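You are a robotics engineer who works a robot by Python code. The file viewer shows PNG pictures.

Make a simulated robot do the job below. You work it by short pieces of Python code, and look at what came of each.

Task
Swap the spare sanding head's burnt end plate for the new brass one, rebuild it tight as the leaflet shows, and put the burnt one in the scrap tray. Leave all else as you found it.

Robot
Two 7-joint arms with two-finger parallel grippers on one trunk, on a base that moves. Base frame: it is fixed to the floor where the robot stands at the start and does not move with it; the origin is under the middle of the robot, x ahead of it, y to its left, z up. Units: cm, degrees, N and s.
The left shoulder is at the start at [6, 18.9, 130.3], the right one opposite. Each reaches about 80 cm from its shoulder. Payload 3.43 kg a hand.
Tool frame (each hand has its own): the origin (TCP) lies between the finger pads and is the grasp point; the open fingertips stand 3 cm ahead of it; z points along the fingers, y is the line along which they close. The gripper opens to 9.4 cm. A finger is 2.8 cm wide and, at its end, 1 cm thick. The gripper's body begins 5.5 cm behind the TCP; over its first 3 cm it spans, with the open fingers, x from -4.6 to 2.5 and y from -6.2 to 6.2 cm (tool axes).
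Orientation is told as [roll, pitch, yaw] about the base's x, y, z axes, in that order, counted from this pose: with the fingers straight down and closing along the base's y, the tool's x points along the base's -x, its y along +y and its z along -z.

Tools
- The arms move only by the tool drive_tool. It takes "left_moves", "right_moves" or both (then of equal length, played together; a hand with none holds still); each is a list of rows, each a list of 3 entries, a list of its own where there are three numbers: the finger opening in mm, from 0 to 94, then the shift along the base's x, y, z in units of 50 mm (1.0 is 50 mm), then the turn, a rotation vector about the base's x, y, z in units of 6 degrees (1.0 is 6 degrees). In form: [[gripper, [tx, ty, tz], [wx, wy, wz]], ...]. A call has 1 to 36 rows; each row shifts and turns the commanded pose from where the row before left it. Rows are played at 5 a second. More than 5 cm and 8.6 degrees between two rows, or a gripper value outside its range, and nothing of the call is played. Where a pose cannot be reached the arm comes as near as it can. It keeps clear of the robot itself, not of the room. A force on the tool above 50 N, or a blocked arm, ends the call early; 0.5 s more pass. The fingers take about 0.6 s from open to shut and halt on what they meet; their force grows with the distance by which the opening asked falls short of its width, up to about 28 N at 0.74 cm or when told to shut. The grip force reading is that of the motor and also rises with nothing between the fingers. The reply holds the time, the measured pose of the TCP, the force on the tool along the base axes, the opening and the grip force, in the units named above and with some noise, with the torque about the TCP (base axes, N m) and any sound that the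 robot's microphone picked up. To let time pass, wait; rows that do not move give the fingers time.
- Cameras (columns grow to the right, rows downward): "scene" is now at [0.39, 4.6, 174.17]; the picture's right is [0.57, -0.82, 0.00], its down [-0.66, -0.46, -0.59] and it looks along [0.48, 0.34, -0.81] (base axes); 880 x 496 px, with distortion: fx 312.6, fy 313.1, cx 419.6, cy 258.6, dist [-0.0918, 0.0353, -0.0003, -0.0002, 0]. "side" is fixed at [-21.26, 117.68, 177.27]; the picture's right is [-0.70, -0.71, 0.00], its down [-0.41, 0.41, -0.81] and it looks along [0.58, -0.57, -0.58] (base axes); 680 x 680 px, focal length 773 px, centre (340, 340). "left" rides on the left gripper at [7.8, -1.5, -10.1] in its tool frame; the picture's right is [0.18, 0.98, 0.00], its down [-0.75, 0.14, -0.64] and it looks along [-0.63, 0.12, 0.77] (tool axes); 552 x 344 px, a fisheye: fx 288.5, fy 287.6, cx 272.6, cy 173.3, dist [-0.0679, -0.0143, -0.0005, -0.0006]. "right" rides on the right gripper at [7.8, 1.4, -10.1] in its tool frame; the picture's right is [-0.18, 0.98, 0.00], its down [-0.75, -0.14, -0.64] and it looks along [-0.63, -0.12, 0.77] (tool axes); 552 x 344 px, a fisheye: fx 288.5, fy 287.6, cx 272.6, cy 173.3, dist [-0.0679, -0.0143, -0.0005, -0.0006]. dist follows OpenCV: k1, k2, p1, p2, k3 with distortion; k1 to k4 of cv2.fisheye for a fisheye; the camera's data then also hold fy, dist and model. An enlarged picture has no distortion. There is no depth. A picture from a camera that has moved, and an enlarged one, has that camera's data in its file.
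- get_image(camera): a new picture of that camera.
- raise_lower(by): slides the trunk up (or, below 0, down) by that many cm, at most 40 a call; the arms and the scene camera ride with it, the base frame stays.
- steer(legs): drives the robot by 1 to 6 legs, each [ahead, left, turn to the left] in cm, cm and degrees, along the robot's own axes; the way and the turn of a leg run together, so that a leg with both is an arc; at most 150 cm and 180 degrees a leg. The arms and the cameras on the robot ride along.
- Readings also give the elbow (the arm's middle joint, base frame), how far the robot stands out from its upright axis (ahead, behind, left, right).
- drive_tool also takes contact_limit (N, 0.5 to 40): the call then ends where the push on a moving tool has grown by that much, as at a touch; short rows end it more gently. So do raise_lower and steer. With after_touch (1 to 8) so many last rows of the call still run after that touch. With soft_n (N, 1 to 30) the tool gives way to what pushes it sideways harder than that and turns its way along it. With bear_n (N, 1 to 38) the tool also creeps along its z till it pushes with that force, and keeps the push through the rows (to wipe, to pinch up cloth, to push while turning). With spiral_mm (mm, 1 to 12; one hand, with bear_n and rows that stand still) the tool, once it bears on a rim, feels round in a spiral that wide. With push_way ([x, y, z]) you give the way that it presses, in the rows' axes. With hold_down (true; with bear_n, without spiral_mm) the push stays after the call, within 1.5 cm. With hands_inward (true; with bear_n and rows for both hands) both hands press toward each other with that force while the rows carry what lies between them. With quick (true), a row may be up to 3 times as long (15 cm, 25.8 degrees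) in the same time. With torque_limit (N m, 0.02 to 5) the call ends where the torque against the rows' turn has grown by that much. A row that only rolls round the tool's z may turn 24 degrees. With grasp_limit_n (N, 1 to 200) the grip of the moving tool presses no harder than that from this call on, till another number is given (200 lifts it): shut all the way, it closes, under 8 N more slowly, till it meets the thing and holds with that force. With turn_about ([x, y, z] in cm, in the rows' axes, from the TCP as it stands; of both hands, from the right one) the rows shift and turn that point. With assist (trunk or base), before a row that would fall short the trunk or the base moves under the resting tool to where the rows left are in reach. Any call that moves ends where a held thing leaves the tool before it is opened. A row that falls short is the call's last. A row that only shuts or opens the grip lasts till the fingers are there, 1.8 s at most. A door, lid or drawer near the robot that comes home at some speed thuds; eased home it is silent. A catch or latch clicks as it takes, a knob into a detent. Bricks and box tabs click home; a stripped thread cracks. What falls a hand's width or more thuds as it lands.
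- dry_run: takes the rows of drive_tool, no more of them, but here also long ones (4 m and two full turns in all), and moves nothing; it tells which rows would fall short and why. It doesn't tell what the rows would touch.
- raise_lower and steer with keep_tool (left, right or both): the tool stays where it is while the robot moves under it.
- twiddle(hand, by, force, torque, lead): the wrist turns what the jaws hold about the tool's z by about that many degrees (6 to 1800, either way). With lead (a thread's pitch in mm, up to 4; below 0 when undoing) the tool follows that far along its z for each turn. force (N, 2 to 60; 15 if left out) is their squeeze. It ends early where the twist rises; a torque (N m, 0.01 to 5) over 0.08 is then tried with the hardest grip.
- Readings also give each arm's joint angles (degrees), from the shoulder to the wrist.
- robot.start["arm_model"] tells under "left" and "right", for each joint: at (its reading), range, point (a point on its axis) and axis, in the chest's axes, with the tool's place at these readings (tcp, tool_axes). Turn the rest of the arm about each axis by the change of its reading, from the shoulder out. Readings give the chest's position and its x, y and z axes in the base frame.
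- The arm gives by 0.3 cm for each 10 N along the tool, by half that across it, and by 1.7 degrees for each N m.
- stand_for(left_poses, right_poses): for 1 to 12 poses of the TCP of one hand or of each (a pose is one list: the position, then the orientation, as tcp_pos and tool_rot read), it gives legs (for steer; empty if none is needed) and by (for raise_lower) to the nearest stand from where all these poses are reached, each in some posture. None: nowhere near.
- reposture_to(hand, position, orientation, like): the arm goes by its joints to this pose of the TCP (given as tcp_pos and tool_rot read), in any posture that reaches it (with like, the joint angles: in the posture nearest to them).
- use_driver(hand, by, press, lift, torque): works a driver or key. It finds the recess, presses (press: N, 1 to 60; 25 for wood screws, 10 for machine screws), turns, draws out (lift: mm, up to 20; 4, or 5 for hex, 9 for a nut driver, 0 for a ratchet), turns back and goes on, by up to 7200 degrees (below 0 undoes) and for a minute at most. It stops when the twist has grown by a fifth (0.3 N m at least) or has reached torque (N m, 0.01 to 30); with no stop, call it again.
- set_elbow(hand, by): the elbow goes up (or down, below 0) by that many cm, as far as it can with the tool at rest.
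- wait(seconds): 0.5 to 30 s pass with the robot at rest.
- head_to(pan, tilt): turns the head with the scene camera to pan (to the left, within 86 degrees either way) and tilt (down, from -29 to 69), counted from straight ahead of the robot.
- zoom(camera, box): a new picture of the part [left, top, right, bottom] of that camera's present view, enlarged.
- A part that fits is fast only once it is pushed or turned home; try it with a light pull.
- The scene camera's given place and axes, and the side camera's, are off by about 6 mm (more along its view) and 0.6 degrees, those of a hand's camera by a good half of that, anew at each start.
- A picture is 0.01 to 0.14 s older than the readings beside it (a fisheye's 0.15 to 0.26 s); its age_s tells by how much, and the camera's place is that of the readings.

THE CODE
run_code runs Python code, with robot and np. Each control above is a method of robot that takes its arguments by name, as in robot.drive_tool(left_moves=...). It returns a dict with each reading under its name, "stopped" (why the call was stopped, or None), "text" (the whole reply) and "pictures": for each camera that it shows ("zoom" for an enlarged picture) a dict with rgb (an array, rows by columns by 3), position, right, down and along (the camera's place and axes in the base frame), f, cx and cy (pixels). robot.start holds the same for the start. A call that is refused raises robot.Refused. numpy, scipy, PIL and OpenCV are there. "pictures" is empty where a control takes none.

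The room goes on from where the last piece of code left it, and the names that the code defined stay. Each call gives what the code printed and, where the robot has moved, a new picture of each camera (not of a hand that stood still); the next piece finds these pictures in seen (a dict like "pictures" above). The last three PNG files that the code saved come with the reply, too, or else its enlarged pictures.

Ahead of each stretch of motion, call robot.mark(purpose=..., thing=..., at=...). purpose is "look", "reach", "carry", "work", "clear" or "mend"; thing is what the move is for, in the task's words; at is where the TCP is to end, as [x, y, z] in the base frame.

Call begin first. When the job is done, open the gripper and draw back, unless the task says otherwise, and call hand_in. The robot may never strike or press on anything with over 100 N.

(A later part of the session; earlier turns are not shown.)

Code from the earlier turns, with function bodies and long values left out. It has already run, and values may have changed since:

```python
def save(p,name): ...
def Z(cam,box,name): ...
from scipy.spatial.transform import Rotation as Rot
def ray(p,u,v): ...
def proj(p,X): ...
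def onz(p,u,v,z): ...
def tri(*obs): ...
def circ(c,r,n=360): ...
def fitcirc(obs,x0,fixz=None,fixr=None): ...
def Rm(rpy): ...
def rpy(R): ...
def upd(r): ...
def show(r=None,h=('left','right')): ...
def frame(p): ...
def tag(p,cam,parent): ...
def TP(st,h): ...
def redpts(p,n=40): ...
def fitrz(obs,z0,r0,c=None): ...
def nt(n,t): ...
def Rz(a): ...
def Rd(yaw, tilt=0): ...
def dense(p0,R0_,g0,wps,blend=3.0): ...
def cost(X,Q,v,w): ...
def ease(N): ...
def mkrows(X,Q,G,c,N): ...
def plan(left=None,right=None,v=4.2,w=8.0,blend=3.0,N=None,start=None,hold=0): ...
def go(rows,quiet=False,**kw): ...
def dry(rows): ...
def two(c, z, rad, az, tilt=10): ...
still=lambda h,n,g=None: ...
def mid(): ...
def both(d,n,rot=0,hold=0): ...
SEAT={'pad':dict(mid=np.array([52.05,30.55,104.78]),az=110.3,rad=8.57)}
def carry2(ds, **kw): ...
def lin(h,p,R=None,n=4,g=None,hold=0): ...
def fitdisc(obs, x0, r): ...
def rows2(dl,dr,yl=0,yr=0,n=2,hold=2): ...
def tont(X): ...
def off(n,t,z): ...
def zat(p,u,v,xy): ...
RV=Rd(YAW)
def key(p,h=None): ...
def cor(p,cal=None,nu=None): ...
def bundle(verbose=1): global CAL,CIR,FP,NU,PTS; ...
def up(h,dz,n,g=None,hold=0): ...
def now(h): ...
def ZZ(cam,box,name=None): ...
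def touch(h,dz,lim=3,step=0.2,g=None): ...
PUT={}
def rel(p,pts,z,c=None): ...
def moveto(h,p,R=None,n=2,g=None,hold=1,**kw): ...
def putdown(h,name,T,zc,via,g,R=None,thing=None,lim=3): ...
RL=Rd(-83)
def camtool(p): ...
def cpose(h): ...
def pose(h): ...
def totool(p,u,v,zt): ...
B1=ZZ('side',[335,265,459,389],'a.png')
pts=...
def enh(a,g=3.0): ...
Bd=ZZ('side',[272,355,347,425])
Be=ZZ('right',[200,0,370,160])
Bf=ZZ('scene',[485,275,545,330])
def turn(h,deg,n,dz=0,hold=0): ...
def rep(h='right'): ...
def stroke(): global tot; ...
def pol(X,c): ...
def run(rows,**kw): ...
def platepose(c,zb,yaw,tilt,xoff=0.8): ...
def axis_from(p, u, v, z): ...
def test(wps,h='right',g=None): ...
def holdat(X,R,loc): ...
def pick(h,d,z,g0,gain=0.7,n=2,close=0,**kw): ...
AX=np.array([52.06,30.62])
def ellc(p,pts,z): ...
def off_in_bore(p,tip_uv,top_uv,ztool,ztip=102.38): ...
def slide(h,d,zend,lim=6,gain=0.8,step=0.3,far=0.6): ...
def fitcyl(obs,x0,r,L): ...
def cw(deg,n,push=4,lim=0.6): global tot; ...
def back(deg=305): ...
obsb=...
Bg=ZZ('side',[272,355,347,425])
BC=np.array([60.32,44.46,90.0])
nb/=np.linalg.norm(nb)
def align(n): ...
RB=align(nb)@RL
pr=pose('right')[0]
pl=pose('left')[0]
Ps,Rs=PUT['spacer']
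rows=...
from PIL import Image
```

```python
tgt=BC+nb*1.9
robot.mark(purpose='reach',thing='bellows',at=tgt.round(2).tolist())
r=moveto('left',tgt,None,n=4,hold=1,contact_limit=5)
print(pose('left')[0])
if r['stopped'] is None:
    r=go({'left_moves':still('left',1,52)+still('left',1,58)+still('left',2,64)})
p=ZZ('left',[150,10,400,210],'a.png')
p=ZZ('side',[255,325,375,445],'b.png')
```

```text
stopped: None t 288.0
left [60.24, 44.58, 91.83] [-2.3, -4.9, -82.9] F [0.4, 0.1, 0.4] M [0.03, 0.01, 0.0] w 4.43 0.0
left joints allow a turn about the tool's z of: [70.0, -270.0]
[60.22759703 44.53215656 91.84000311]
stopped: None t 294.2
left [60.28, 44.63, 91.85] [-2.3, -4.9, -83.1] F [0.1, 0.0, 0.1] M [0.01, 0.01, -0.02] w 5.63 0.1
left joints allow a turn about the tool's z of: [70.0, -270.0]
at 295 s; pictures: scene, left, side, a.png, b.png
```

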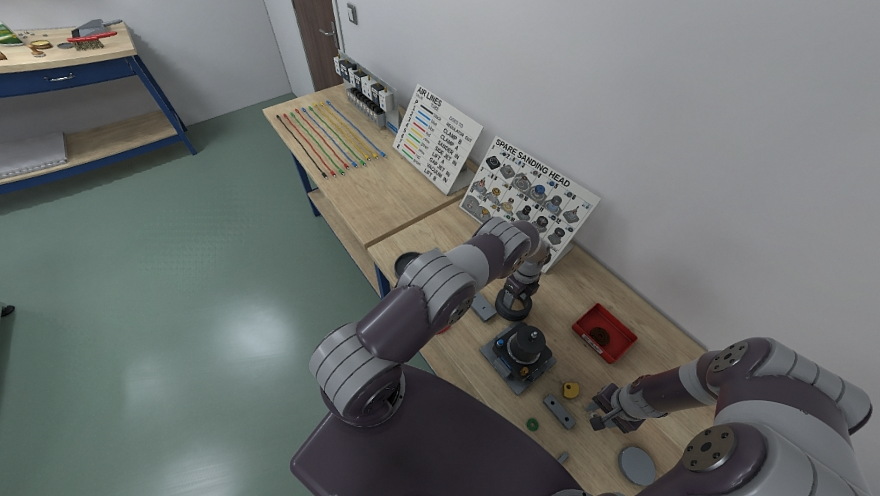

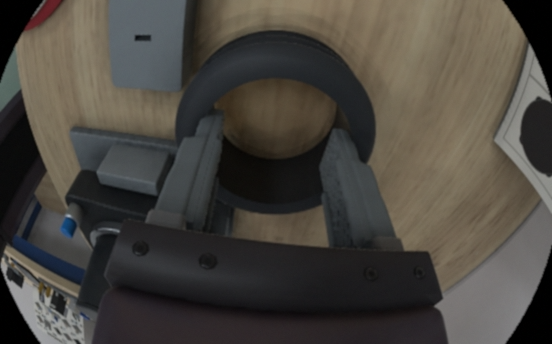

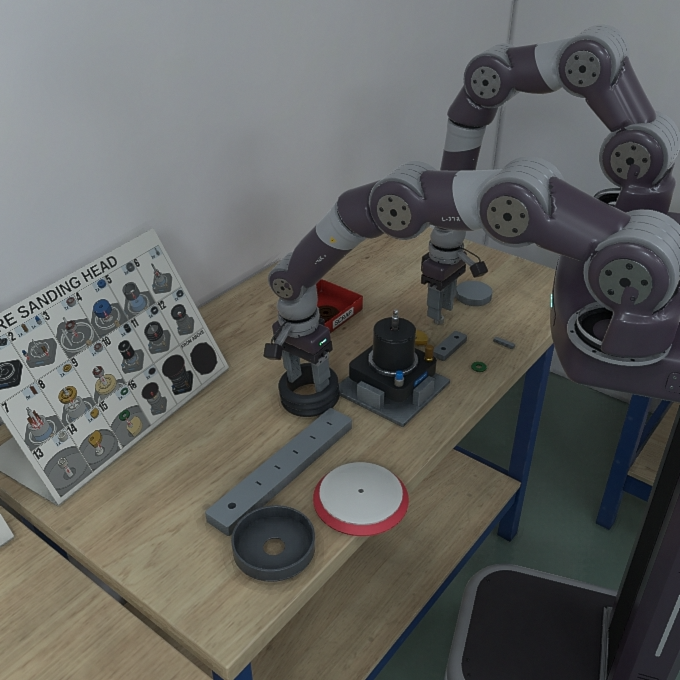

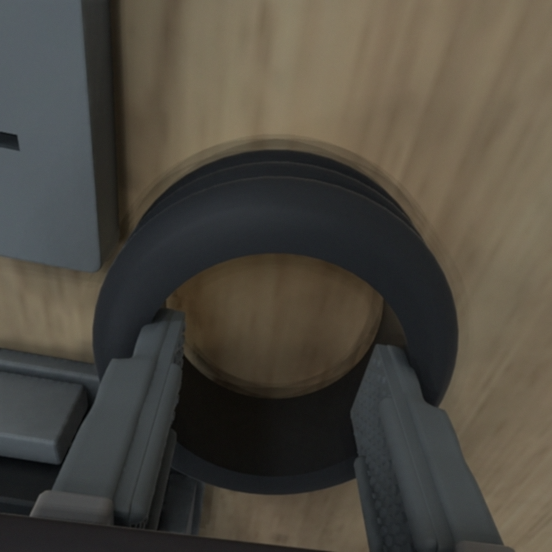

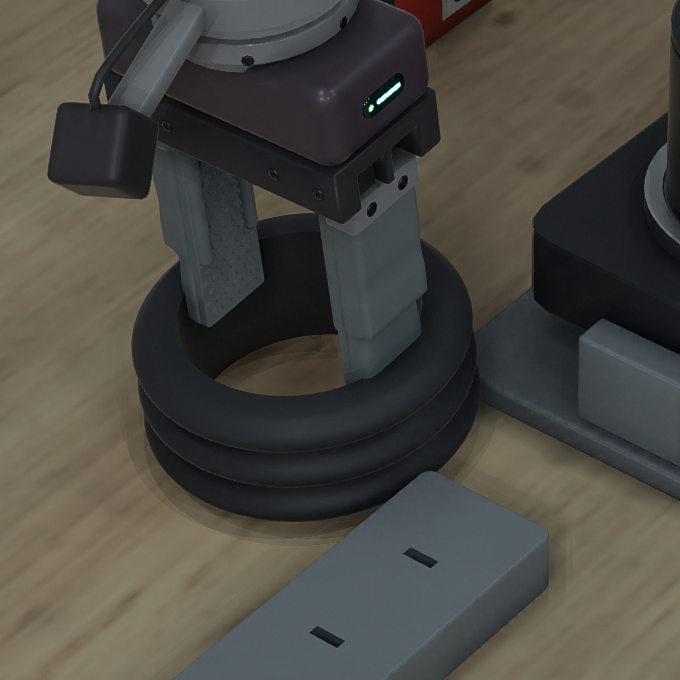

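```python
robot.mark(purpose='carry',thing='bellows',at=[AX[0],AX[1],101.7])
p0,R0=pose('left')
r=go({'left_moves':lin('left',p0+np.array([0.3,0.5,4.0]),RL,n=4,hold=2)})
p=ZZ('left',[150,10,400,210],'a.png')
p=ZZ('side',[255,305,375,425],'b.png')
```

```text
Traceback (most recent call last):
  File "code104", line 3, in <module>
    r=go({'left_moves':lin('left',p0+np.array([0.3,0.5,4.0]),RL,n=4,hold=2)})
  File "code16", line 46, in go
    r=robot.drive_tool(**rows,**kw); upd(r)
Refused: row 1 steps farther than a row can; nothing moved
at 296 s; pictures: scene, side
```

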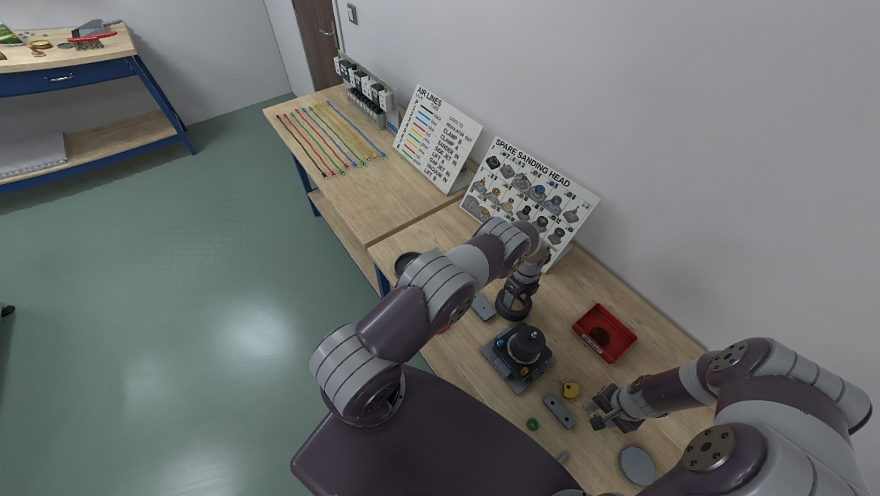

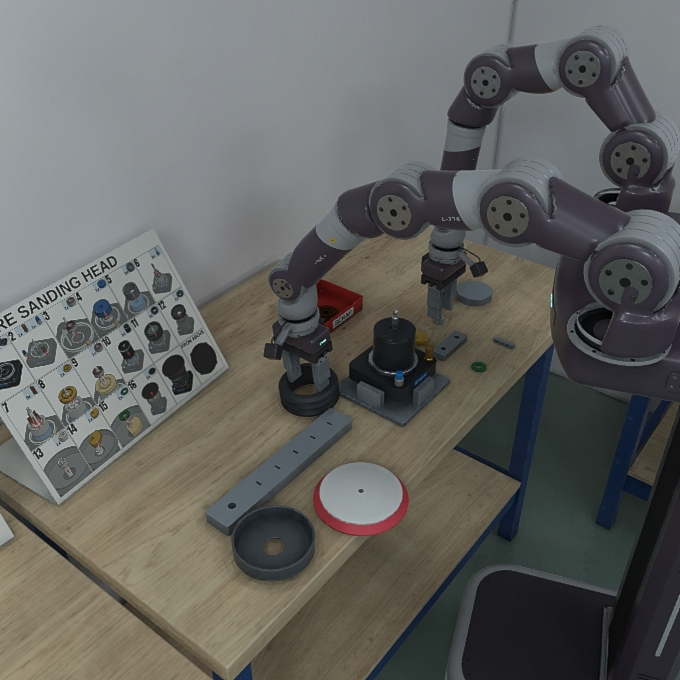

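```python
print(RL, rpy(RL), rpy(RB), rpy(Rd(-83)), rpy(RV))
print(lin('left',p0+np.array([0.3,0.5,4.0]),Rd(-83),n=4,hold=2))
```

```text
[[-0.12186934  0.99254615  0.        ]
 [ 0.99254615  0.12186934  0.        ]
 [ 0.          0.         -1.        ]] [ 5.22224885 -1.6690615   0.12455102] [-0.14079381  0.23168518  0.19187886] [  0.   0. -83.] [ 5.22224885 -1.6690615  90.22455102]
[[64, [0.015003750074852462, 0.024975623227336284, 0.20002266393104265], [0.11880347310218815, -0.03918022638326517, -1.7256582334870545]], [64, [0.015003750074852462, 0.024975623227336284, 0.20002266393104265], [0.11880347310218815, -0.03918022638326517, -1.7256582334870545]], [64, [0.015003750074852462, 0.024975623227336284, 0.20002266393104265], [0.11880347310218815, -0.03918022638326517, -1.7256582334870545]], [64, [0.015003750074852462, 0.024975623227336284, 0.20002266393104265], [0.11880347310218815, -0.03918022638326517, -1.7256582334870545]], [64, [0, 0, 0], [0, 0, 0]], [64, [0, 0, 0], [0, 0, 0]]]
at 298 s; pictures: none, as the robot has not moved
```

```python
R0=np.diag([-1.,1.,-1.])
print(rpy(RL),rpy(RB),rpy(RV),np.abs(Rd(-83)-RL).max())
pa,Ra=pose('left'); print(pa,rpy(Ra))
rows=lin('left',pa+np.array([0.3,0.5,4.0]),RL,n=4,hold=2); print(rows[0])
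assert np.linalg.norm(rows[0][2])<0.4
r=go({'left_moves':rows})
p=ZZ('left',[150,10,400,210],'a.png')
p=ZZ('side',[255,305,375,425],'b.png')
```

```text
[  0.   0. -83.] [ -2.53138325  -5.09675474 -82.88731761] [0.  0.  7.1] 0.0
[60.29970504 44.56063757 91.85847145] [ -2.2834792   -4.98185292 -83.10137426]
[64, [0.014999999999999857, 0.025, 0.2], [0.21752951009488194, -0.06927480783720305, 0.00835712297807936]]
stopped: None t 301.5
left [60.75, 45.11, 95.89] [-0.1, -0.1, -82.9] F [0.3, 1.4, -1.0] M [0.0, -0.02, -0.01] w 5.64 0.1
left joints allow a turn about the tool's z of: [70.0, -260.0]
at 303 s; pictures: scene, left, side, a.png, b.png
```

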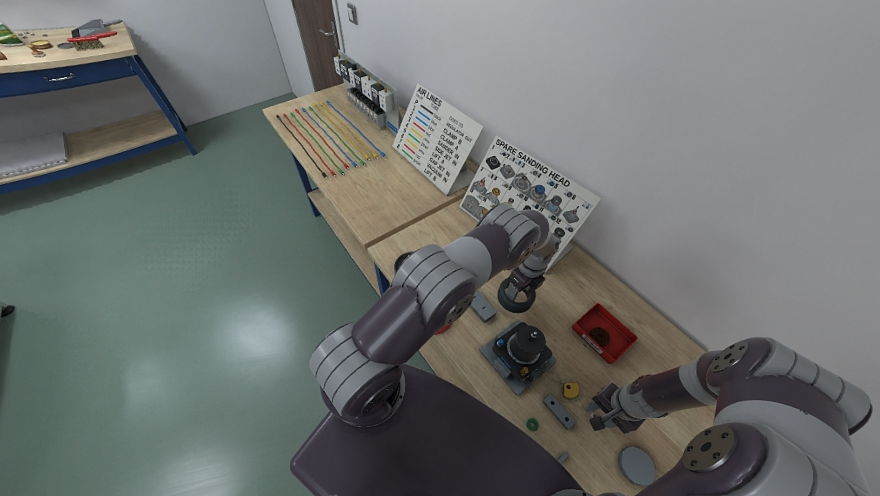

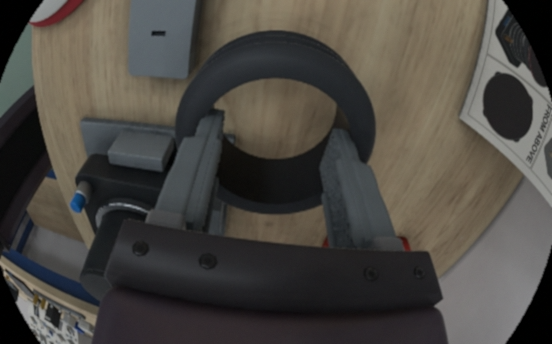

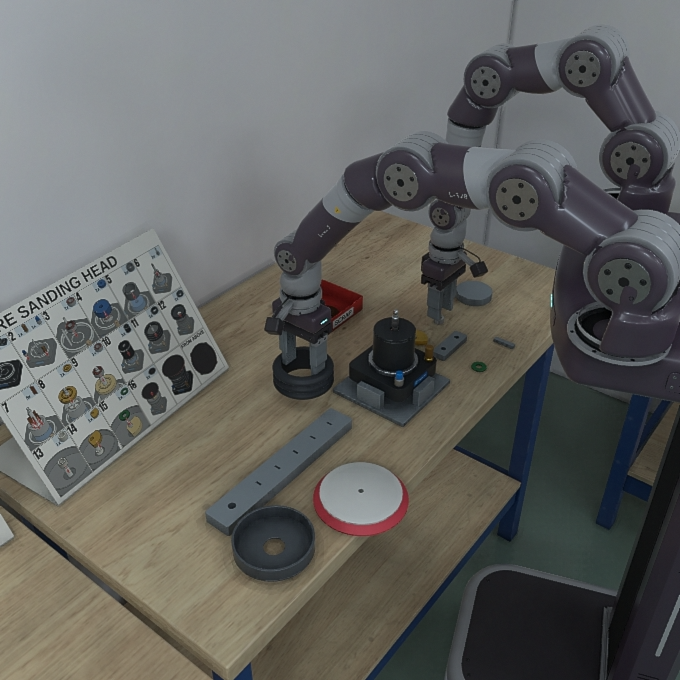

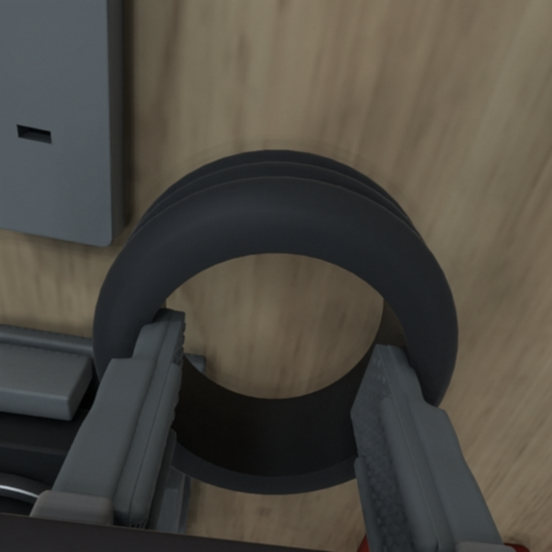

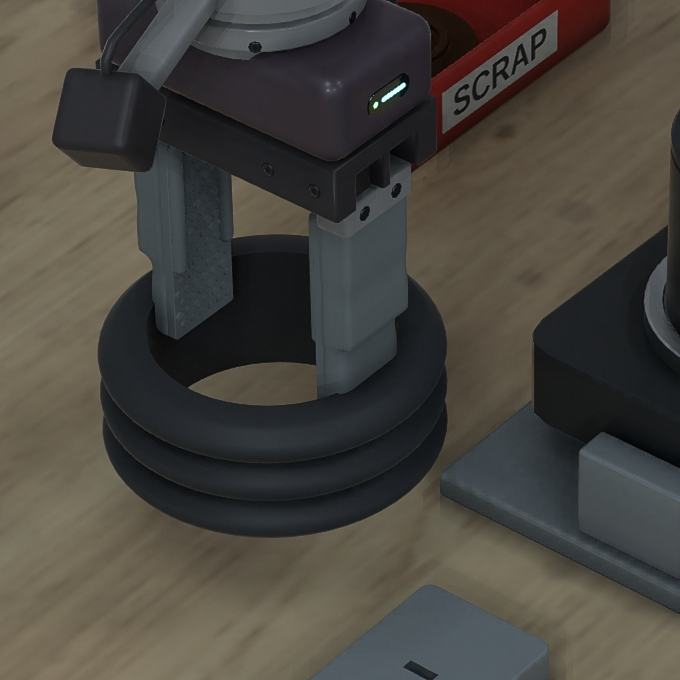

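```python
rows=plan(left=[(np.array([59.0,42.2,109.5]),RL,64),(np.r_[AX,110.8],RL,64),(np.r_[AX,105.8],RL,64)],v=2.6,blend=2.5,hold=2)
print(len(rows['left_moves']))
r=run(rows)
print(pose('left')[0])
pA=ZZ('left',[170,20,380,230],'a.png')
pS=ZZ('side',[335,255,459,379],'b.png')
```

```text
16
stopped: None t 308.2
left [52.08, 30.66, 105.83] [-0.1, 0.1, -83.2] F [0.5, -0.1, -1.7] M [-0.02, -0.04, 0.02] w 5.64 0.0
left joints allow a turn about the tool's z of: [90.0, -250.0]
[ 52.02613901  30.60456819 105.86823978]
at 310 s; pictures: scene, left, side, a.png, b.png
```

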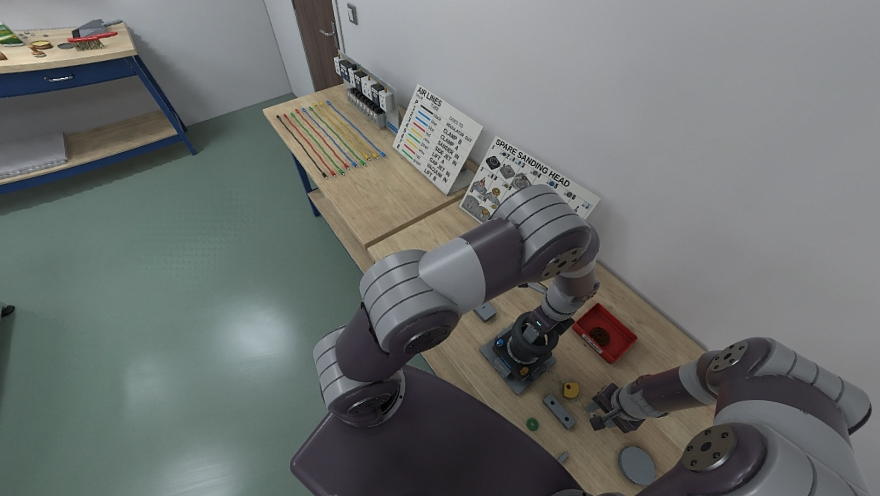

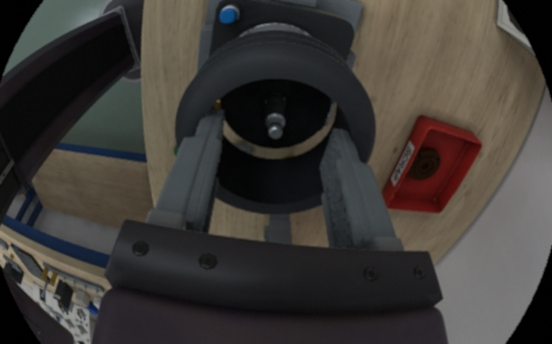

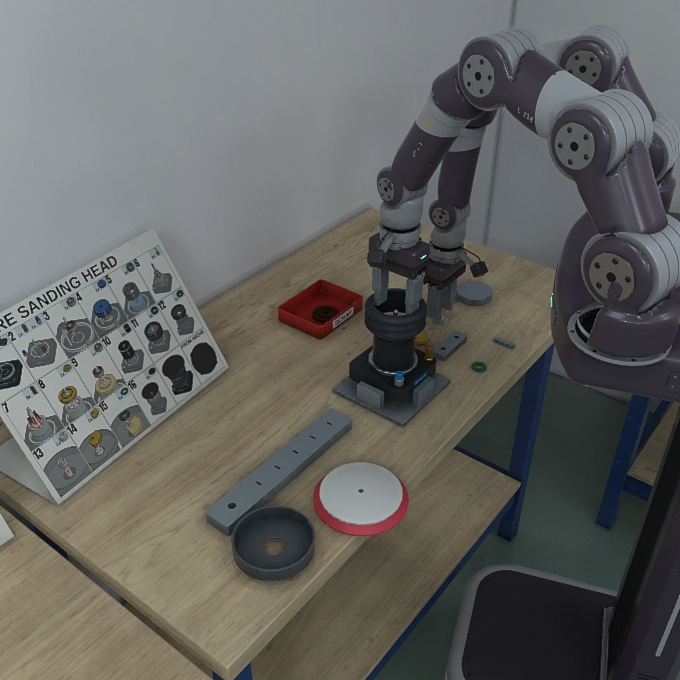

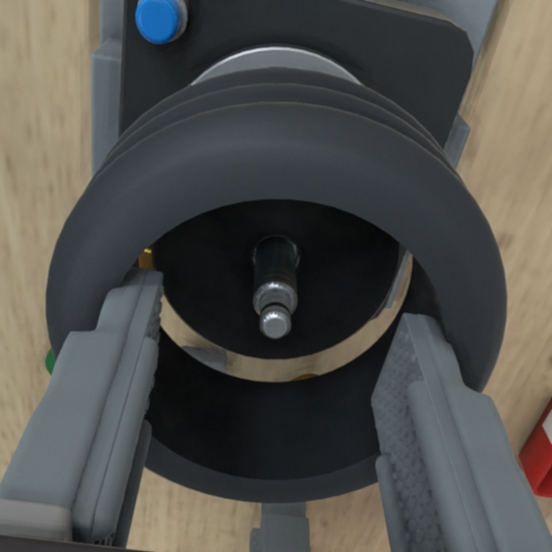

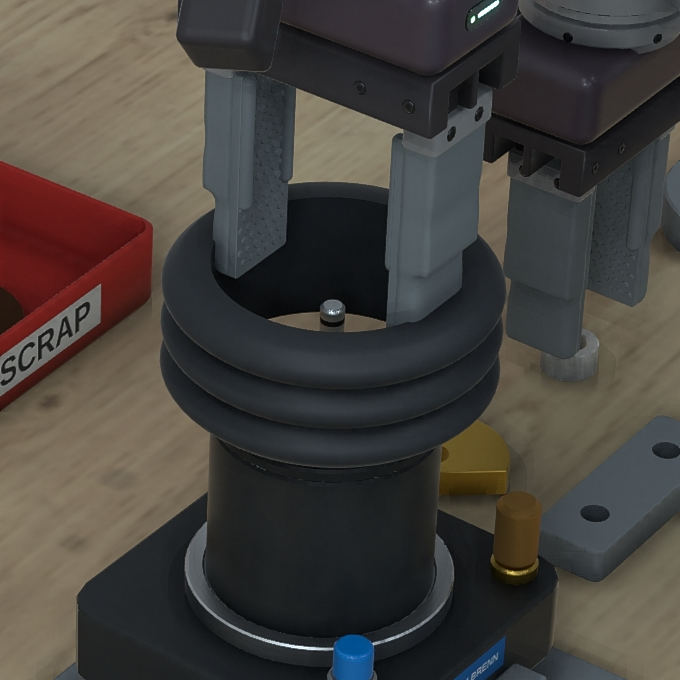

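```python
g=pA['rgb'].astype(float).mean(2)
from scipy.ndimage import map_coordinates
c0=np.array([277,250]); Hh=[];Bb=[]
for a in np.arange(20,165,8):
    d=np.array([np.cos(np.radians(a)),np.sin(np.radians(a))]); s=np.arange(80,150,0.25)
    v=map_coordinates(g,[c0[1]+d[1]*s,c0[0]+d[0]*s],order=1)
    on=np.where(v>55)[0]
    if len(on)==0: continue
    i=on[0]; j=i
    while j<len(v)-1 and v[j]>50: j+=1
    print(a,(c0+d*s[i]).round(1),(c0+d*s[j]).round(1))
    if j<len(v)-2: Hh.append(c0+d*s[i]); Bb.append(c0+d*s[j])
tc,Rc=camtool(pA); dz=tc[2]-pose('left')[0][2]
from scipy.optimize import least_squares
def circ(P,r=None):
    P=np.array(P)[:,:2]
    f=lambda x: np.linalg.norm(P-x[:2],axis=1)-(r or x[2])
    o=least_squares(f,np.r_[AX,3.8],loss='soft_l1',f_scale=0.03); return o.x.round(3),np.abs(o.fun).mean().round(3)
PH=[onz(cor(pA),*q,98.45+dz) for q in Hh]
print('housing',circ(PH),circ(PH,3.77))
for zb in (6.2,6.4,6.6):
    PB=[onz(cor(pA),*q,tc[2]-zb) for q in Bb]; print(zb,circ(PB),circ(PB,3.95))
print('pin',onz(cor(pA),275,321,102.38+dz),'tcp',tc)
```

```text
20 [389.8 291. ] [405.  296.6]
28 [381.  305.3] [381.9 305.7]
36 [370.6 318. ] [386.6 329.6]
44 [358.6 328.8] [373.8 343.4]
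52 [346.  338.3] [359.3 355.4]
60 [332.4 345.9] [343.5 365.2]
68 [318.2 352. ] [326.5 372.6]
76 [303.4 356. ] [307.9 374. ]
84 [285.4 329.6] [285.8 333.3]
92 [274.2 330. ] [273.9 338.2]
100 [263.1 328.8] [262.6 331.5]
108 [242.9 354.9] [235.8 376.7]
116 [228.1 350.2] [218.3 370.4]
124 [214.  343.5] [201.4 362.1]
132 [200.4 335.1] [185.8 351.3]
140 [187.9 324.7] [170.9 339. ]
148 [176.5 312.8] [150.  329.4]
156 [166.9 299. ] [140.2 310.9]
164 [161.2 283.2] [133.1 291.3]
housing (array([51.967, 30.734,  3.812]), np.float64(0.225)) (array([51.991, 30.686,  3.8  ]), np.float64(0.226))
6.2 (array([51.879, 30.856,  3.989]), np.float64(0.395)) (array([51.905, 30.806,  3.8  ]), np.float64(0.394))
6.4 (array([51.91 , 30.757,  4.037]), np.float64(0.4)) (array([51.969, 30.648,  3.8  ]), np.float64(0.402))
6.6 (array([51.942, 30.657,  4.086]), np.float64(0.405)) (array([52.026, 30.492,  3.8  ]), np.float64(0.412))
pin [ 51.90809667  30.83683079 102.41342855] tcp [ 52.00233017  30.55864605 105.90685775]
at 312 s; pictures: none, as the robot has not moved
```

```python
r=slide('left',np.array([0.0,0.03]),101.75,lim=6,far=0.5)
pA=ZZ('left',[170,20,380,230],'a.png')
pS=ZZ('side',[335,265,459,389],'b.png')
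```

```text
stopped: None t 316.7
left [51.98, 30.68, 101.84] [-0.2, 0.1, -83.2] F [0.1, -0.9, -1.6] M [-0.04, -0.01, 0.0] w 5.64 0.1
left joints allow a turn about the tool's z of: [90.0, -250.0]
[ 52.    30.59 101.81]
at 318 s; pictures: scene, left, side, a.png, b.png
```

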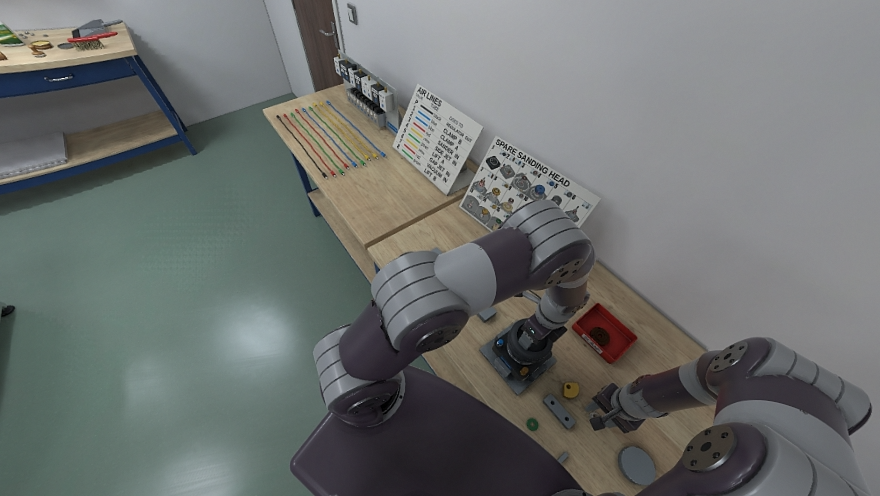

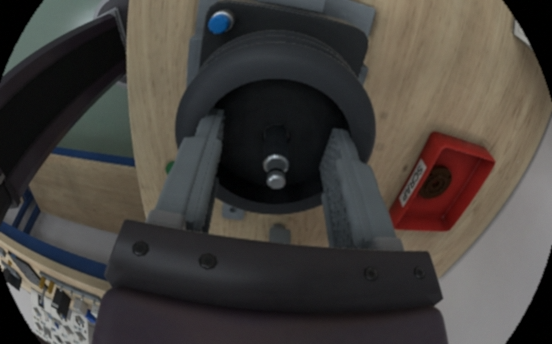

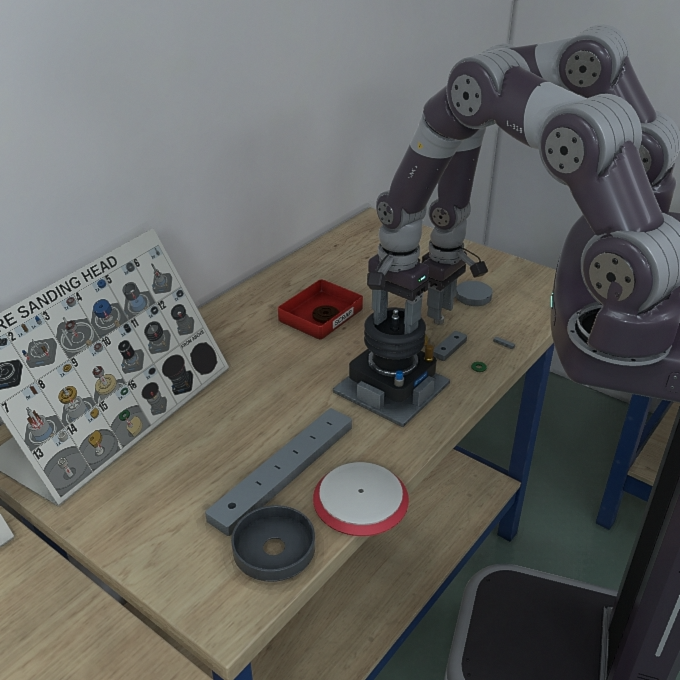

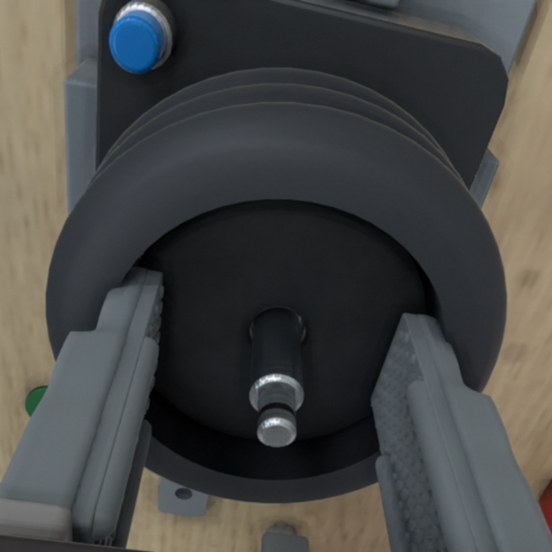

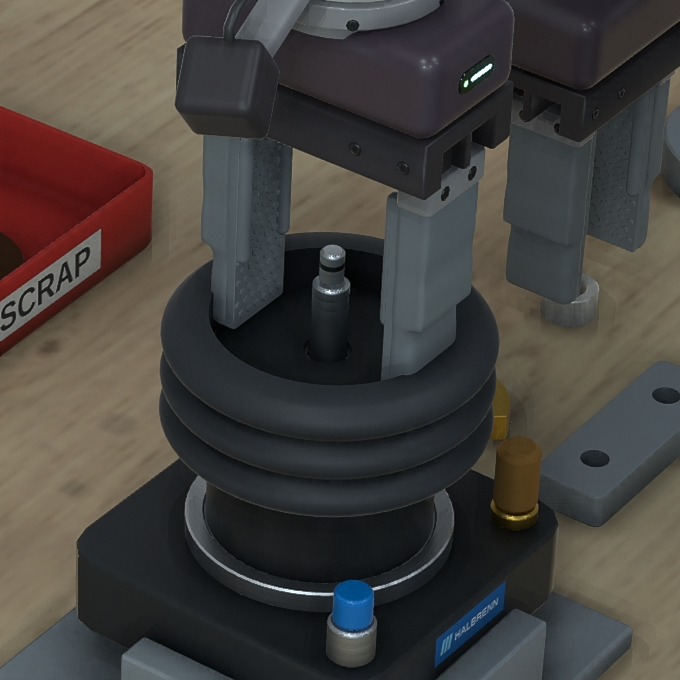

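```python
r=go({'left_moves':up('left',-0.2,1)+still('left',1,56)+still('left',1,52)+still('left',2,48)})
pS=ZZ('side',[335,265,459,389],'b.png')
Image.fromarray(np.hstack([pS['rgb'],B1['rgb']])).save('c.png')
```

```text
stopped: None t 321.7
left [51.92, 30.66, 101.67] [0.0, -0.1, -83.2] F [0.4, -0.1, 0.4] M [0.04, -0.03, 0.01] w 4.86 0.0
left joints allow a turn about the tool's z of: [90.0, -250.0]
at 322 s; pictures: scene, left, side, b.png, c.png
```

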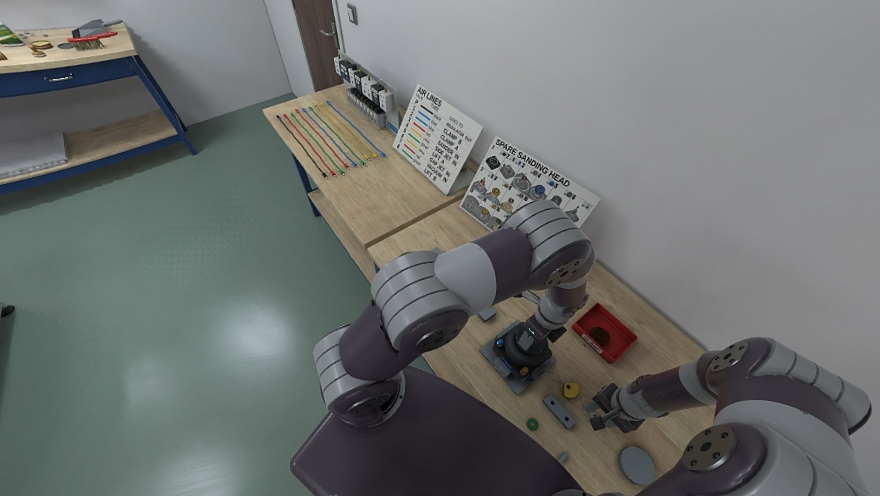

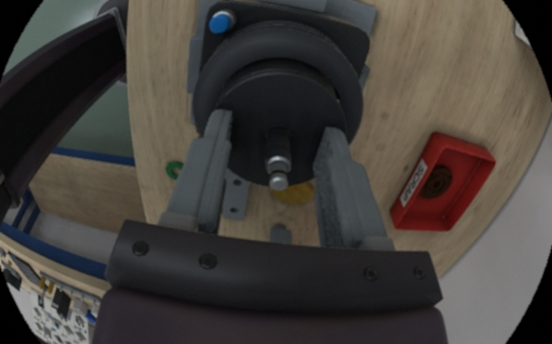

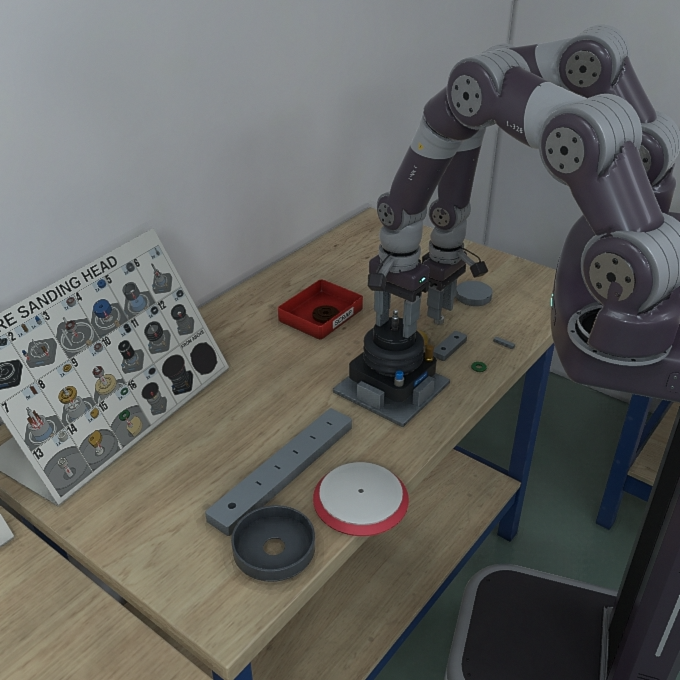

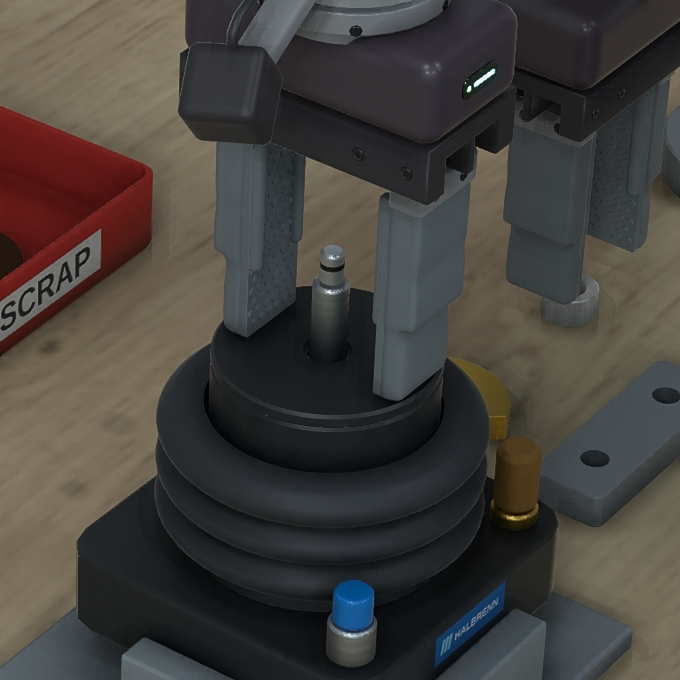

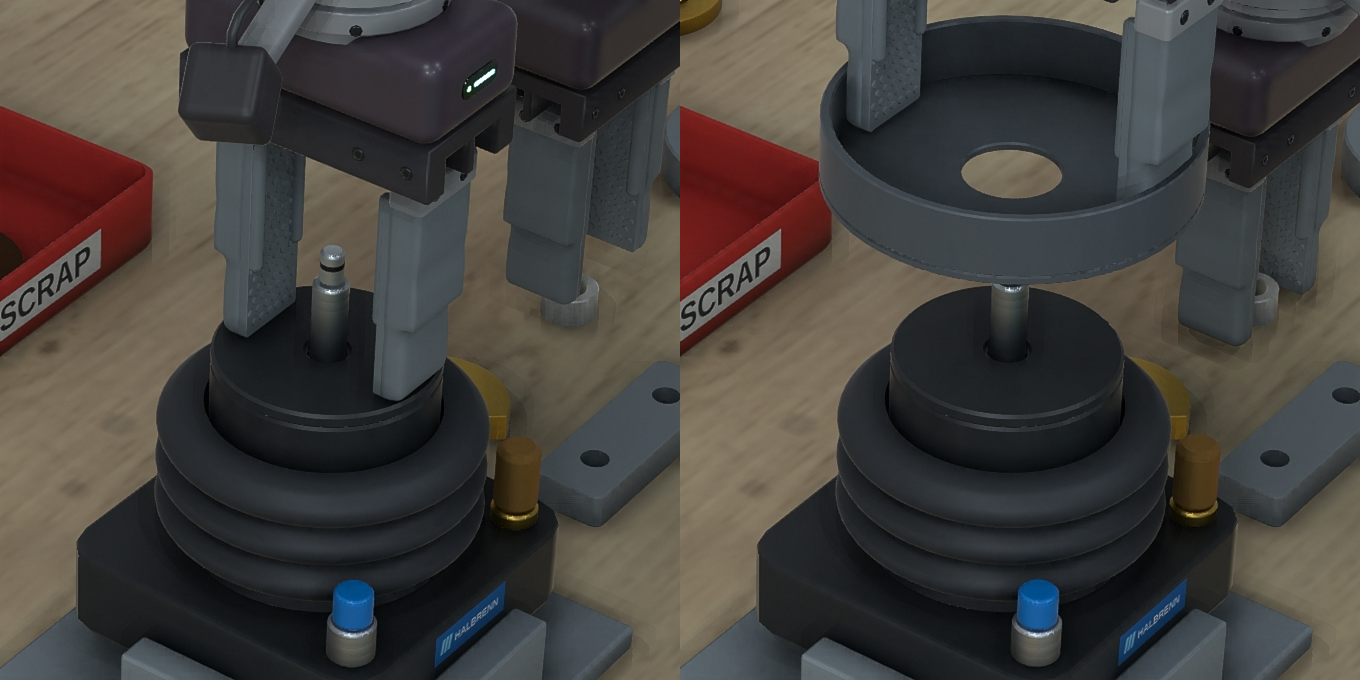

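```python
print(PUT['shroud']); print({k:(v if not isinstance(v,dict) else {a:b for a,b in v.items() if a!='pic'}) for k,v in SEAT.items()})
pS=ZZ('side',[215,485,335,605],'b.png')
q=cor(pS)
im=Image.fromarray(pS['rgb']); from PIL import ImageDraw
d=ImageDraw.Draw(im)
c=np.array([38.63,71.36])
for z,r_ in((88.05,6.08),(88.05,5.7)):
    for a in np.arange(0,360,6):
        u,v=proj(q,np.r_[c+r_*np.array([np.cos(np.radians(a)),np.sin(np.radians(a))]),z])[:2]; d.ellipse([u-1,v-1,u+1,v+1],fill='yellow')
im.save('b.png')
```

```text
[ 97,  99, 101],
        [ 98, 101, 103]],

       [[109, 128, 120],
        [109, 129, 122],
        [106, 126, 119],
        ...,
        [ 97,  99, 101],
        [ 98, 100, 102],
        [ 97, 100, 102]],

       [[109, 127, 121],
        [108, 127, 120],
        [106, 125, 119],
        ...,
        [ 97,  97,  99],
        [ 98,  99, 101],
        [ 97,  99, 101]]], shape=(496, 880, 3), dtype=uint8), 'cam': 'scene', 'F': array([[ 5.736e-01, -6.626e-01,  4.816e-01],
       [-8.191e-01, -4.644e-01,  3.367e-01],
       [ 6.000e-04, -5.876e-01, -8.092e-01]])}, 'right': {'position': array([ 20.72,   4.95, 123.9 ]), 'right': array([1.836e-01, 9.830e-01, 4.000e-04]), 'down': array([ 0.7541, -0.1411,  0.6415]), 'along': array([ 0.6306, -0.1175, -0.7672]), 'f': 288.5, 'cx': 272.6, 'cy': 173.3, 'fy': 287.6, 'dist': array([-0.0679, -0.0143, -0.0005, -0.0006]), 'model': 'fisheye', 'age_s': 0.169, 'rgb': array([[[0, 0, 0],
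        [0, 0, 0],
        [0, 0, 0],
        ...,
        [1, 0, 0],
        [1, 0, 0],
        [1, 0, 0]],

       [[0, 0, 0],
        [0, 0, 0],
        [0, 0, 0],
        ...,
        [1, 1, 1],
        [1, 0, 1],
        [1, 0, 1]],

       [[1, 1, 0],
        [1, 1, 1],
        [1, 0, 1],
        ...,
        [1, 2, 1],
        [0, 1, 0],
        [0, 0, 1]],

       ...,

       [[0, 0, 0],
        [0, 0, 0],
        [0, 0, 0],
        ...,
        [1, 0, 0],
        [1, 1, 0],
        [0, 1, 0]],

       [[0, 1, 0],
        [0, 0, 0],
        [0, 0, 0],
        ...,
        [0, 0, 0],
        [0, 0, 0],
        [0, 1, 0]],

       [[0, 0, 0],
        [0, 0, 0],
        [1, 0, 0],
        ...,
        [0, 0, 0],
        [0, 0, 0],
        [0, 1, 0]]], shape=(344, 552, 3), dtype=uint8), 'cam': 'right', 'F': array([[ 1.836e-01,  7.541e-01,  6.306e-01],
       [ 9.830e-01, -1.411e-01, -1.175e-01],
       [ 4.000e-04,  6.415e-01, -7.672e-01]])}, 'left': {'position': array([ 17.76,  37.27, 128.38]), 'right': array([-1.835e-01,  9.830e-01,  2.000e-04]), 'down': array([0.7542, 0.1407, 0.6413]), 'along': array([ 0.6304,  0.1178, -0.7672]), 'f': 288.5, 'cx': 272.6, 'cy': 173.3, 'fy': 287.6, 'dist': array([-0.0679, -0.0143, -0.0005, -0.0006]), 'model': 'fisheye', 'age_s': 0.24, 'rgb': array([[[0, 0, 0],
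        [1, 1, 1],
        [1, 1, 0],
        ...,
        [1, 2, 1],
        [1, 1, 0],
        [1, 0, 0]],

       [[1, 0, 0],
        [2, 2, 2],
        [0, 1, 0],
        ...,
        [0, 0, 0],
        [0, 0, 0],
        [1, 1, 0]],

       [[2, 1, 1],
        [0, 0, 0],
        [0, 0, 0],
        ...,
        [0, 1, 0],
        [1, 2, 0],
        [0, 0, 0]],

       ...,

       [[0, 0, 1],
        [0, 0, 0],
        [0, 0, 1],
        ...,
        [0, 0, 0],
        [0, 0, 0],
        [0, 0, 0]],

       [[0, 0, 0],
        [0, 0, 1],
        [0, 0, 0],
        ...,
        [1, 0, 1],
        [0, 0, 0],
        [0, 0, 0]],

       [[0, 0, 0],
        [0, 0, 0],
        [0, 0, 0],
        ...,
        [1, 0, 1],
        [1, 0, 1],
        [1, 1, 1]]], shape=(344, 552, 3), dtype=uint8), 'cam': 'left', 'F': array([[-1.835e-01,  7.542e-01,  6.304e-01],
       [ 9.830e-01,  1.407e-01,  1.178e-01],
       [ 2.000e-04,  6.413e-01, -7.672e-01]])}, 'side': {'position': array([-21.26, 117.68, 177.27]), 'right': array([-0.7025, -0.7117,  0.    ]), 'down': array([-0.4138,  0.4084, -0.8137]), 'along': array([ 0.5791, -0.5716, -0.5814]), 'f': 772.7, 'cx': 340.0, 'cy': 340.0, 'age_s': 0.046, 'rgb': array([[[157, 161, 167],
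        [158, 163, 168],
        [156, 162, 167],
        ...,
        [ 85,  85,  92],
        [ 89,  89,  97],
        [ 93,  94, 101]],

       [[157, 162, 166],
        [157, 163, 167],
        [158, 163, 168],
        ...,
        [ 92,  92, 100],
        [ 96,  97, 106],
        [104, 106, 114]],

       [[157, 163, 167],
        [157, 163, 167],
        [155, 161, 166],
        ...,
        [ 99, 101, 110],
        [105, 108, 117],
        [109, 113, 122]],

       ...,

       [[152, 141, 117],
        [154, 142, 117],
        [157, 146, 121],
        ...,
        [ 19,  18,  21],
        [ 20,  19,  22],
        [ 20,  19,  22]],

       [[153, 142, 118],
        [156, 145, 120],
        [155, 144, 120],
        ...,
        [ 19,  19,  21],
        [ 19,  20,  22],
        [ 20,  19,  22]],

       [[155, 145, 121],
        [154, 143, 120],
        [149, 138, 114],
        ...,
        [ 21,  21,  23],
        [ 18,  19,  21],
        [ 20,  19,  23]]], shape=(680, 680, 3), dtype=uint8), 'cam': 'side', 'F': array([[-0.7025, -0.4138,  0.5791],
       [-0.7117,  0.4084, -0.5716],
       [ 0.    , -0.8137, -0.5814]])}}, 'arm_model': {'left': {'at': [45.27, 2.63, 19.58, 124.63, 0.0, 33.16, -45.28], 'range': [[-129.0, 129.0], [-18.0, 155.0], [-26.0, 95.0], [2.0, 147.0], [-164.0, 164.0], [-115.0, 55.0], [-172.0, 172.0]], 'point': [[5.92, 18.74, -9.93], [5.92, 18.73, 0.07], [6.42, 19.23, 15.93], [12.89, 25.76, 29.32], [18.27, 31.19, 23.98], [25.36, 38.36, 8.6], [25.37, 38.37, 1.6]], 'axis': [[-0.0006, -0.0012, 1.0], [-0.7105, 0.7037, 0.0004], [-0.7105, 0.7037, 0.0004], [-0.7105, 0.7037, 0.0004], [-0.3855, -0.3896, 0.8365], [-0.7105, 0.7037, 0.0003], [-0.0006, -0.0011, 1.0]], 'slides': [False, False, False, False, False, False, False], 'tcp': [25.37, 38.38, -11.9], 'tool_axes':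 [[-1.0, 0.0002, -0.0006], [0.0002, 1.0, 0.0011], [0.0006, 0.0011, -1.0]]}, 'right': {'at': [-45.19, 15.27, 18.96, 117.9, -0.01, 27.87, 45.2], 'range': [[-129.0, 129.0], [-18.0, 155.0], [-26.0, 95.0], [2.0, 147.0], [-164.0, 164.0], [-115.0, 55.0], [-172.0, 172.0]], 'point': [[5.92, -19.02, -9.98], [5.92, -19.03, 0.02], [8.85, -16.08, 15.34], [17.16, -7.73, 26.53], [22.17, -2.68, 20.51], [28.24, 3.44, 4.26], [28.25, 3.45, -2.74]], 'axis': [[0.0006, 0.0012, -1.0], [-0.7095, 0.7047, 0.0004], [-0.7095, 0.7047, 0.0004], [-0.7095, 0.7047, 0.0004], [0.33, 0.3327, -0.8834], [-0.7095, 0.7047, 0.0003], [0.0006, 0.0011, -1.0]], 'slides': [False, False, False, False, False, False, False], 'tcp': [28.26, 3.47, -16.23], 'tool_axes': [[-1.0, 0.0, -0.0006], [0.0, 1.0, 0.0011], [0.0006, 0.0011, -1.0]]}}, "left joints allow a turn about the tool's z of": [80.0, -250.0], "right joints allow a turn about the tool's z of": [220.0, -120.0], 'left_mean force': [-2.11, 11.87, 1.93], 'right_mean force': [2.53, -10.53, 1.65], 'heard': 'pop', 'stopped in row 7 (right hand)': "the force on the tool changed by as much as was asked; the commanded pose now lies on the row's line, as far along as the tool got", 'stopped in row 6 (right hand)': "the force on the tool changed by as much as was asked; the commanded pose now lies on the row's line, as far along as the tool got", 'stopped in row 4 (right hand)': "the force on the tool changed by as much as was asked; the commanded pose now lies on the row's line, as far along as the tool got", 'stopped in row 4 (left hand)': "the force on the tool changed by as much as was asked; the commanded pose now lies on the row's line, as far along as the tool got"}}}, 'housing': {'p': array([52.03632569, 30.69895468, 98.43245538]), 'R': array([[-0.99165954, -0.12885879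, -0.00260264],
       [-0.12884583,  0.99165374, -0.00464947],
       [ 0.00318004, -0.00427535, -0.9999858 ]]), 'w': 7.72}, 'bearing': {'p': array([ 52.16507511,  30.45949717, 100.04818941]), 'R': array([[ 0.97316475, -0.23009015,  0.00298097],
       [-0.23009484, -0.9731673 ,  0.0013342 ],
       [ 0.002594  , -0.0019843 , -0.99999467]]), 'w': 2.69}, 'plate': {'p': array([52.17554154, 30.58570881, 99.20605325]), 'R': array([[ 9.73598315e-01, -2.28267537e-01,  5.03098316e-04],
       [-2.28268083e-01, -9.73596494e-01,  1.88404883e-03],
       [ 5.97475706e-05, -1.94914805e-03, -9.99998099e-01]]), 'w': 5.76}}
Traceback (most recent call last):
  File "code111", line 9, in <module>
    u,v=proj(q,np.r_[c+r_*np.array([np.cos(np.radians(a)),np.sin(np.radians(a))]),z])[:2]; d.ellipse([u-1,v-1,u+1,v+1],fill='yellow')
    ^^^
ValueError: not enough values to unpack (expected 2, got 1)
at 322 s; pictures: b.png
```

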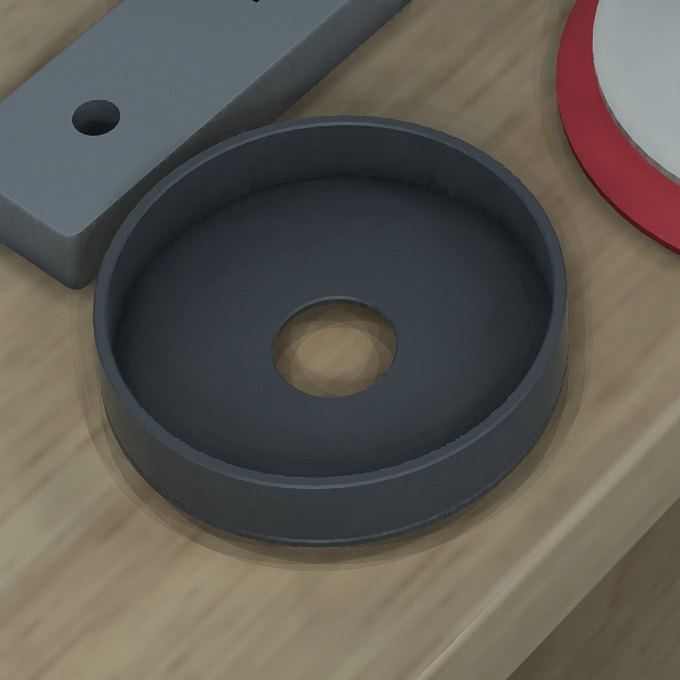

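```python
for k in PUT: print(k,PUT[k]['p'].round(2) if isinstance(PUT[k],dict) else PUT[k], [a for a in PUT[k]] if isinstance(PUT[k],dict) else '')
for k in SEAT: print(k,SEAT[k]['p'].round(2),rpy(SEAT[k]['R']).round(1),SEAT[k].get('w'))
pts=[(93,310),(331,115),(568,297),(331,490),(170,160),(490,160),(160,440),(500,435)]
print(fitcirc([(cor(pS),pts[:4])],[38.6,71.4,88.05,6.08],fixz=88.05))
print(onz(cor(pS),335,347,86.0))
```

```text
washer (array([44.18505933, 14.2726446 , 88.19423255]), array([[-0.99241688, -0.12286622,  0.00355359],
       [-0.12289058,  0.99239014, -0.00772785],
       [-0.00257705, -0.00810595, -0.99996383]])) 
weight (array([58.9458884 , 15.82752644, 88.15239001]), array([[-9.92336737e-01, -1.23509826e-01,  3.62251721e-03],
       [-1.23505600e-01,  9.92342931e-01,  1.36884205e-03],
       [-3.76384479e-03,  9.10951095e-04, -9.99992502e-01]])) 
spacer (array([59.88095528,  7.42126529, 88.39247715]), array([[-0.99247601, -0.12243403,  0.00112598],
       [-0.12242929,  0.99247069,  0.0036048 ],
       [-0.00155885,  0.00343982, -0.99999287]])) 
shroud (array([38.63203041, 71.3630379 , 89.26144259]), array([[-1.23364859e-01,  9.92361274e-01,  4.61649112e-04],
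       [ 9.92356960e-01,  1.23365685e-01, -2.92774771e-03],
       [-2.96233511e-03,  9.69395244e-05, -9.99995608e-01]])) 
housing (array([69.08019989,  2.67320804, 92.37592781]), array([[ 9.39945789e-01, -3.41321958e-01, -1.11111192e-03],
       [-3.41321183e-01, -9.39946360e-01,  8.31264218e-04],
       [-1.32811434e-03, -4.02097265e-04, -9.99999037e-01]])) 
bearing (array([66.60606748, 14.41347326, 88.18508451]), array([[ 9.41597749e-01, -3.36737559e-01, -1.22323293e-03],
       [-3.36739701e-01, -9.41593812e-01, -2.73251495e-03],
       [-2.31648140e-04,  2.98484102e-03, -9.99995519e-01]])) 
Traceback (most recent call last):
  File "code112", line 2, in <module>
    for k in SEAT: print(k,SEAT[k]['p'].round(2),rpy(SEAT[k]['R']).round(1),SEAT[k].get('w'))
                           ~~~~~~~^^^^^
KeyError: 'p'
at 322 s; pictures: none, as the robot has not moved
```

```python
for k in SEAT: print(k,{a:(np.round(b,2).tolist() if a not in('pic','R') and not isinstance(b,dict) else '..') for a,b in SEAT[k].items()})
pts=[(93,310),(331,115),(568,297),(331,490)]
print(fitcirc([(cor(pS),pts[:4])],[38.6,71.4,88.05,6.08],fixz=88.05))
print(onz(cor(pS),335,347,86.0))
```

```text
pad {'mid': [52.05, 30.55, 104.78], 'az': 110.3, 'rad': 8.57}
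washer {'p': [52.16, 30.75, 103.98], 'R': '..', 'w': 2.87, 'pic': '..'}
weight {'p': [52.15, 29.92, 102.84], 'R': '..', 'w': 4.01, 'pic': '..'}
spacer {'p': [52.13, 30.63, 102.05], 'R': '..', 'w': 2.08, 'pic': '..'}
shroud {'p': [52.07, 30.44, 102.06], 'R': '..', 'w': 9.21, 'pic': '..'}
Traceback (most recent call last):
  File "code113", line 1, in <module>
    for k in SEAT: print(k,{a:(np.round(b,2).tolist() if a not in('pic','R') and not isinstance(b,dict) else '..') for a,b in SEAT[k].items()})
                               ~~~~~~~~^^^^^
ValueError: setting an array element with a sequence. The requested array has an inhomogeneous shape after 2 dimensions. The detected shape was (2, 3) + inhomogeneous part.
at 322 s; pictures: none, as the robot has not moved
```

```python
pts=[(93,310),(331,115),(568,297),(331,490)]
print(fitcirc([(cor(pS),pts[:4])],[38.6,71.4,88.05,6.08],fixz=88.05))
print(onz(cor(pS),335,347,86.0))
```

```text
(array([38.75, 71.41, 88.05,  6.11]), 0.011)
[38.74148356 71.42868657 86.        ]
at 322 s; pictures: none, as the robot has not moved
```

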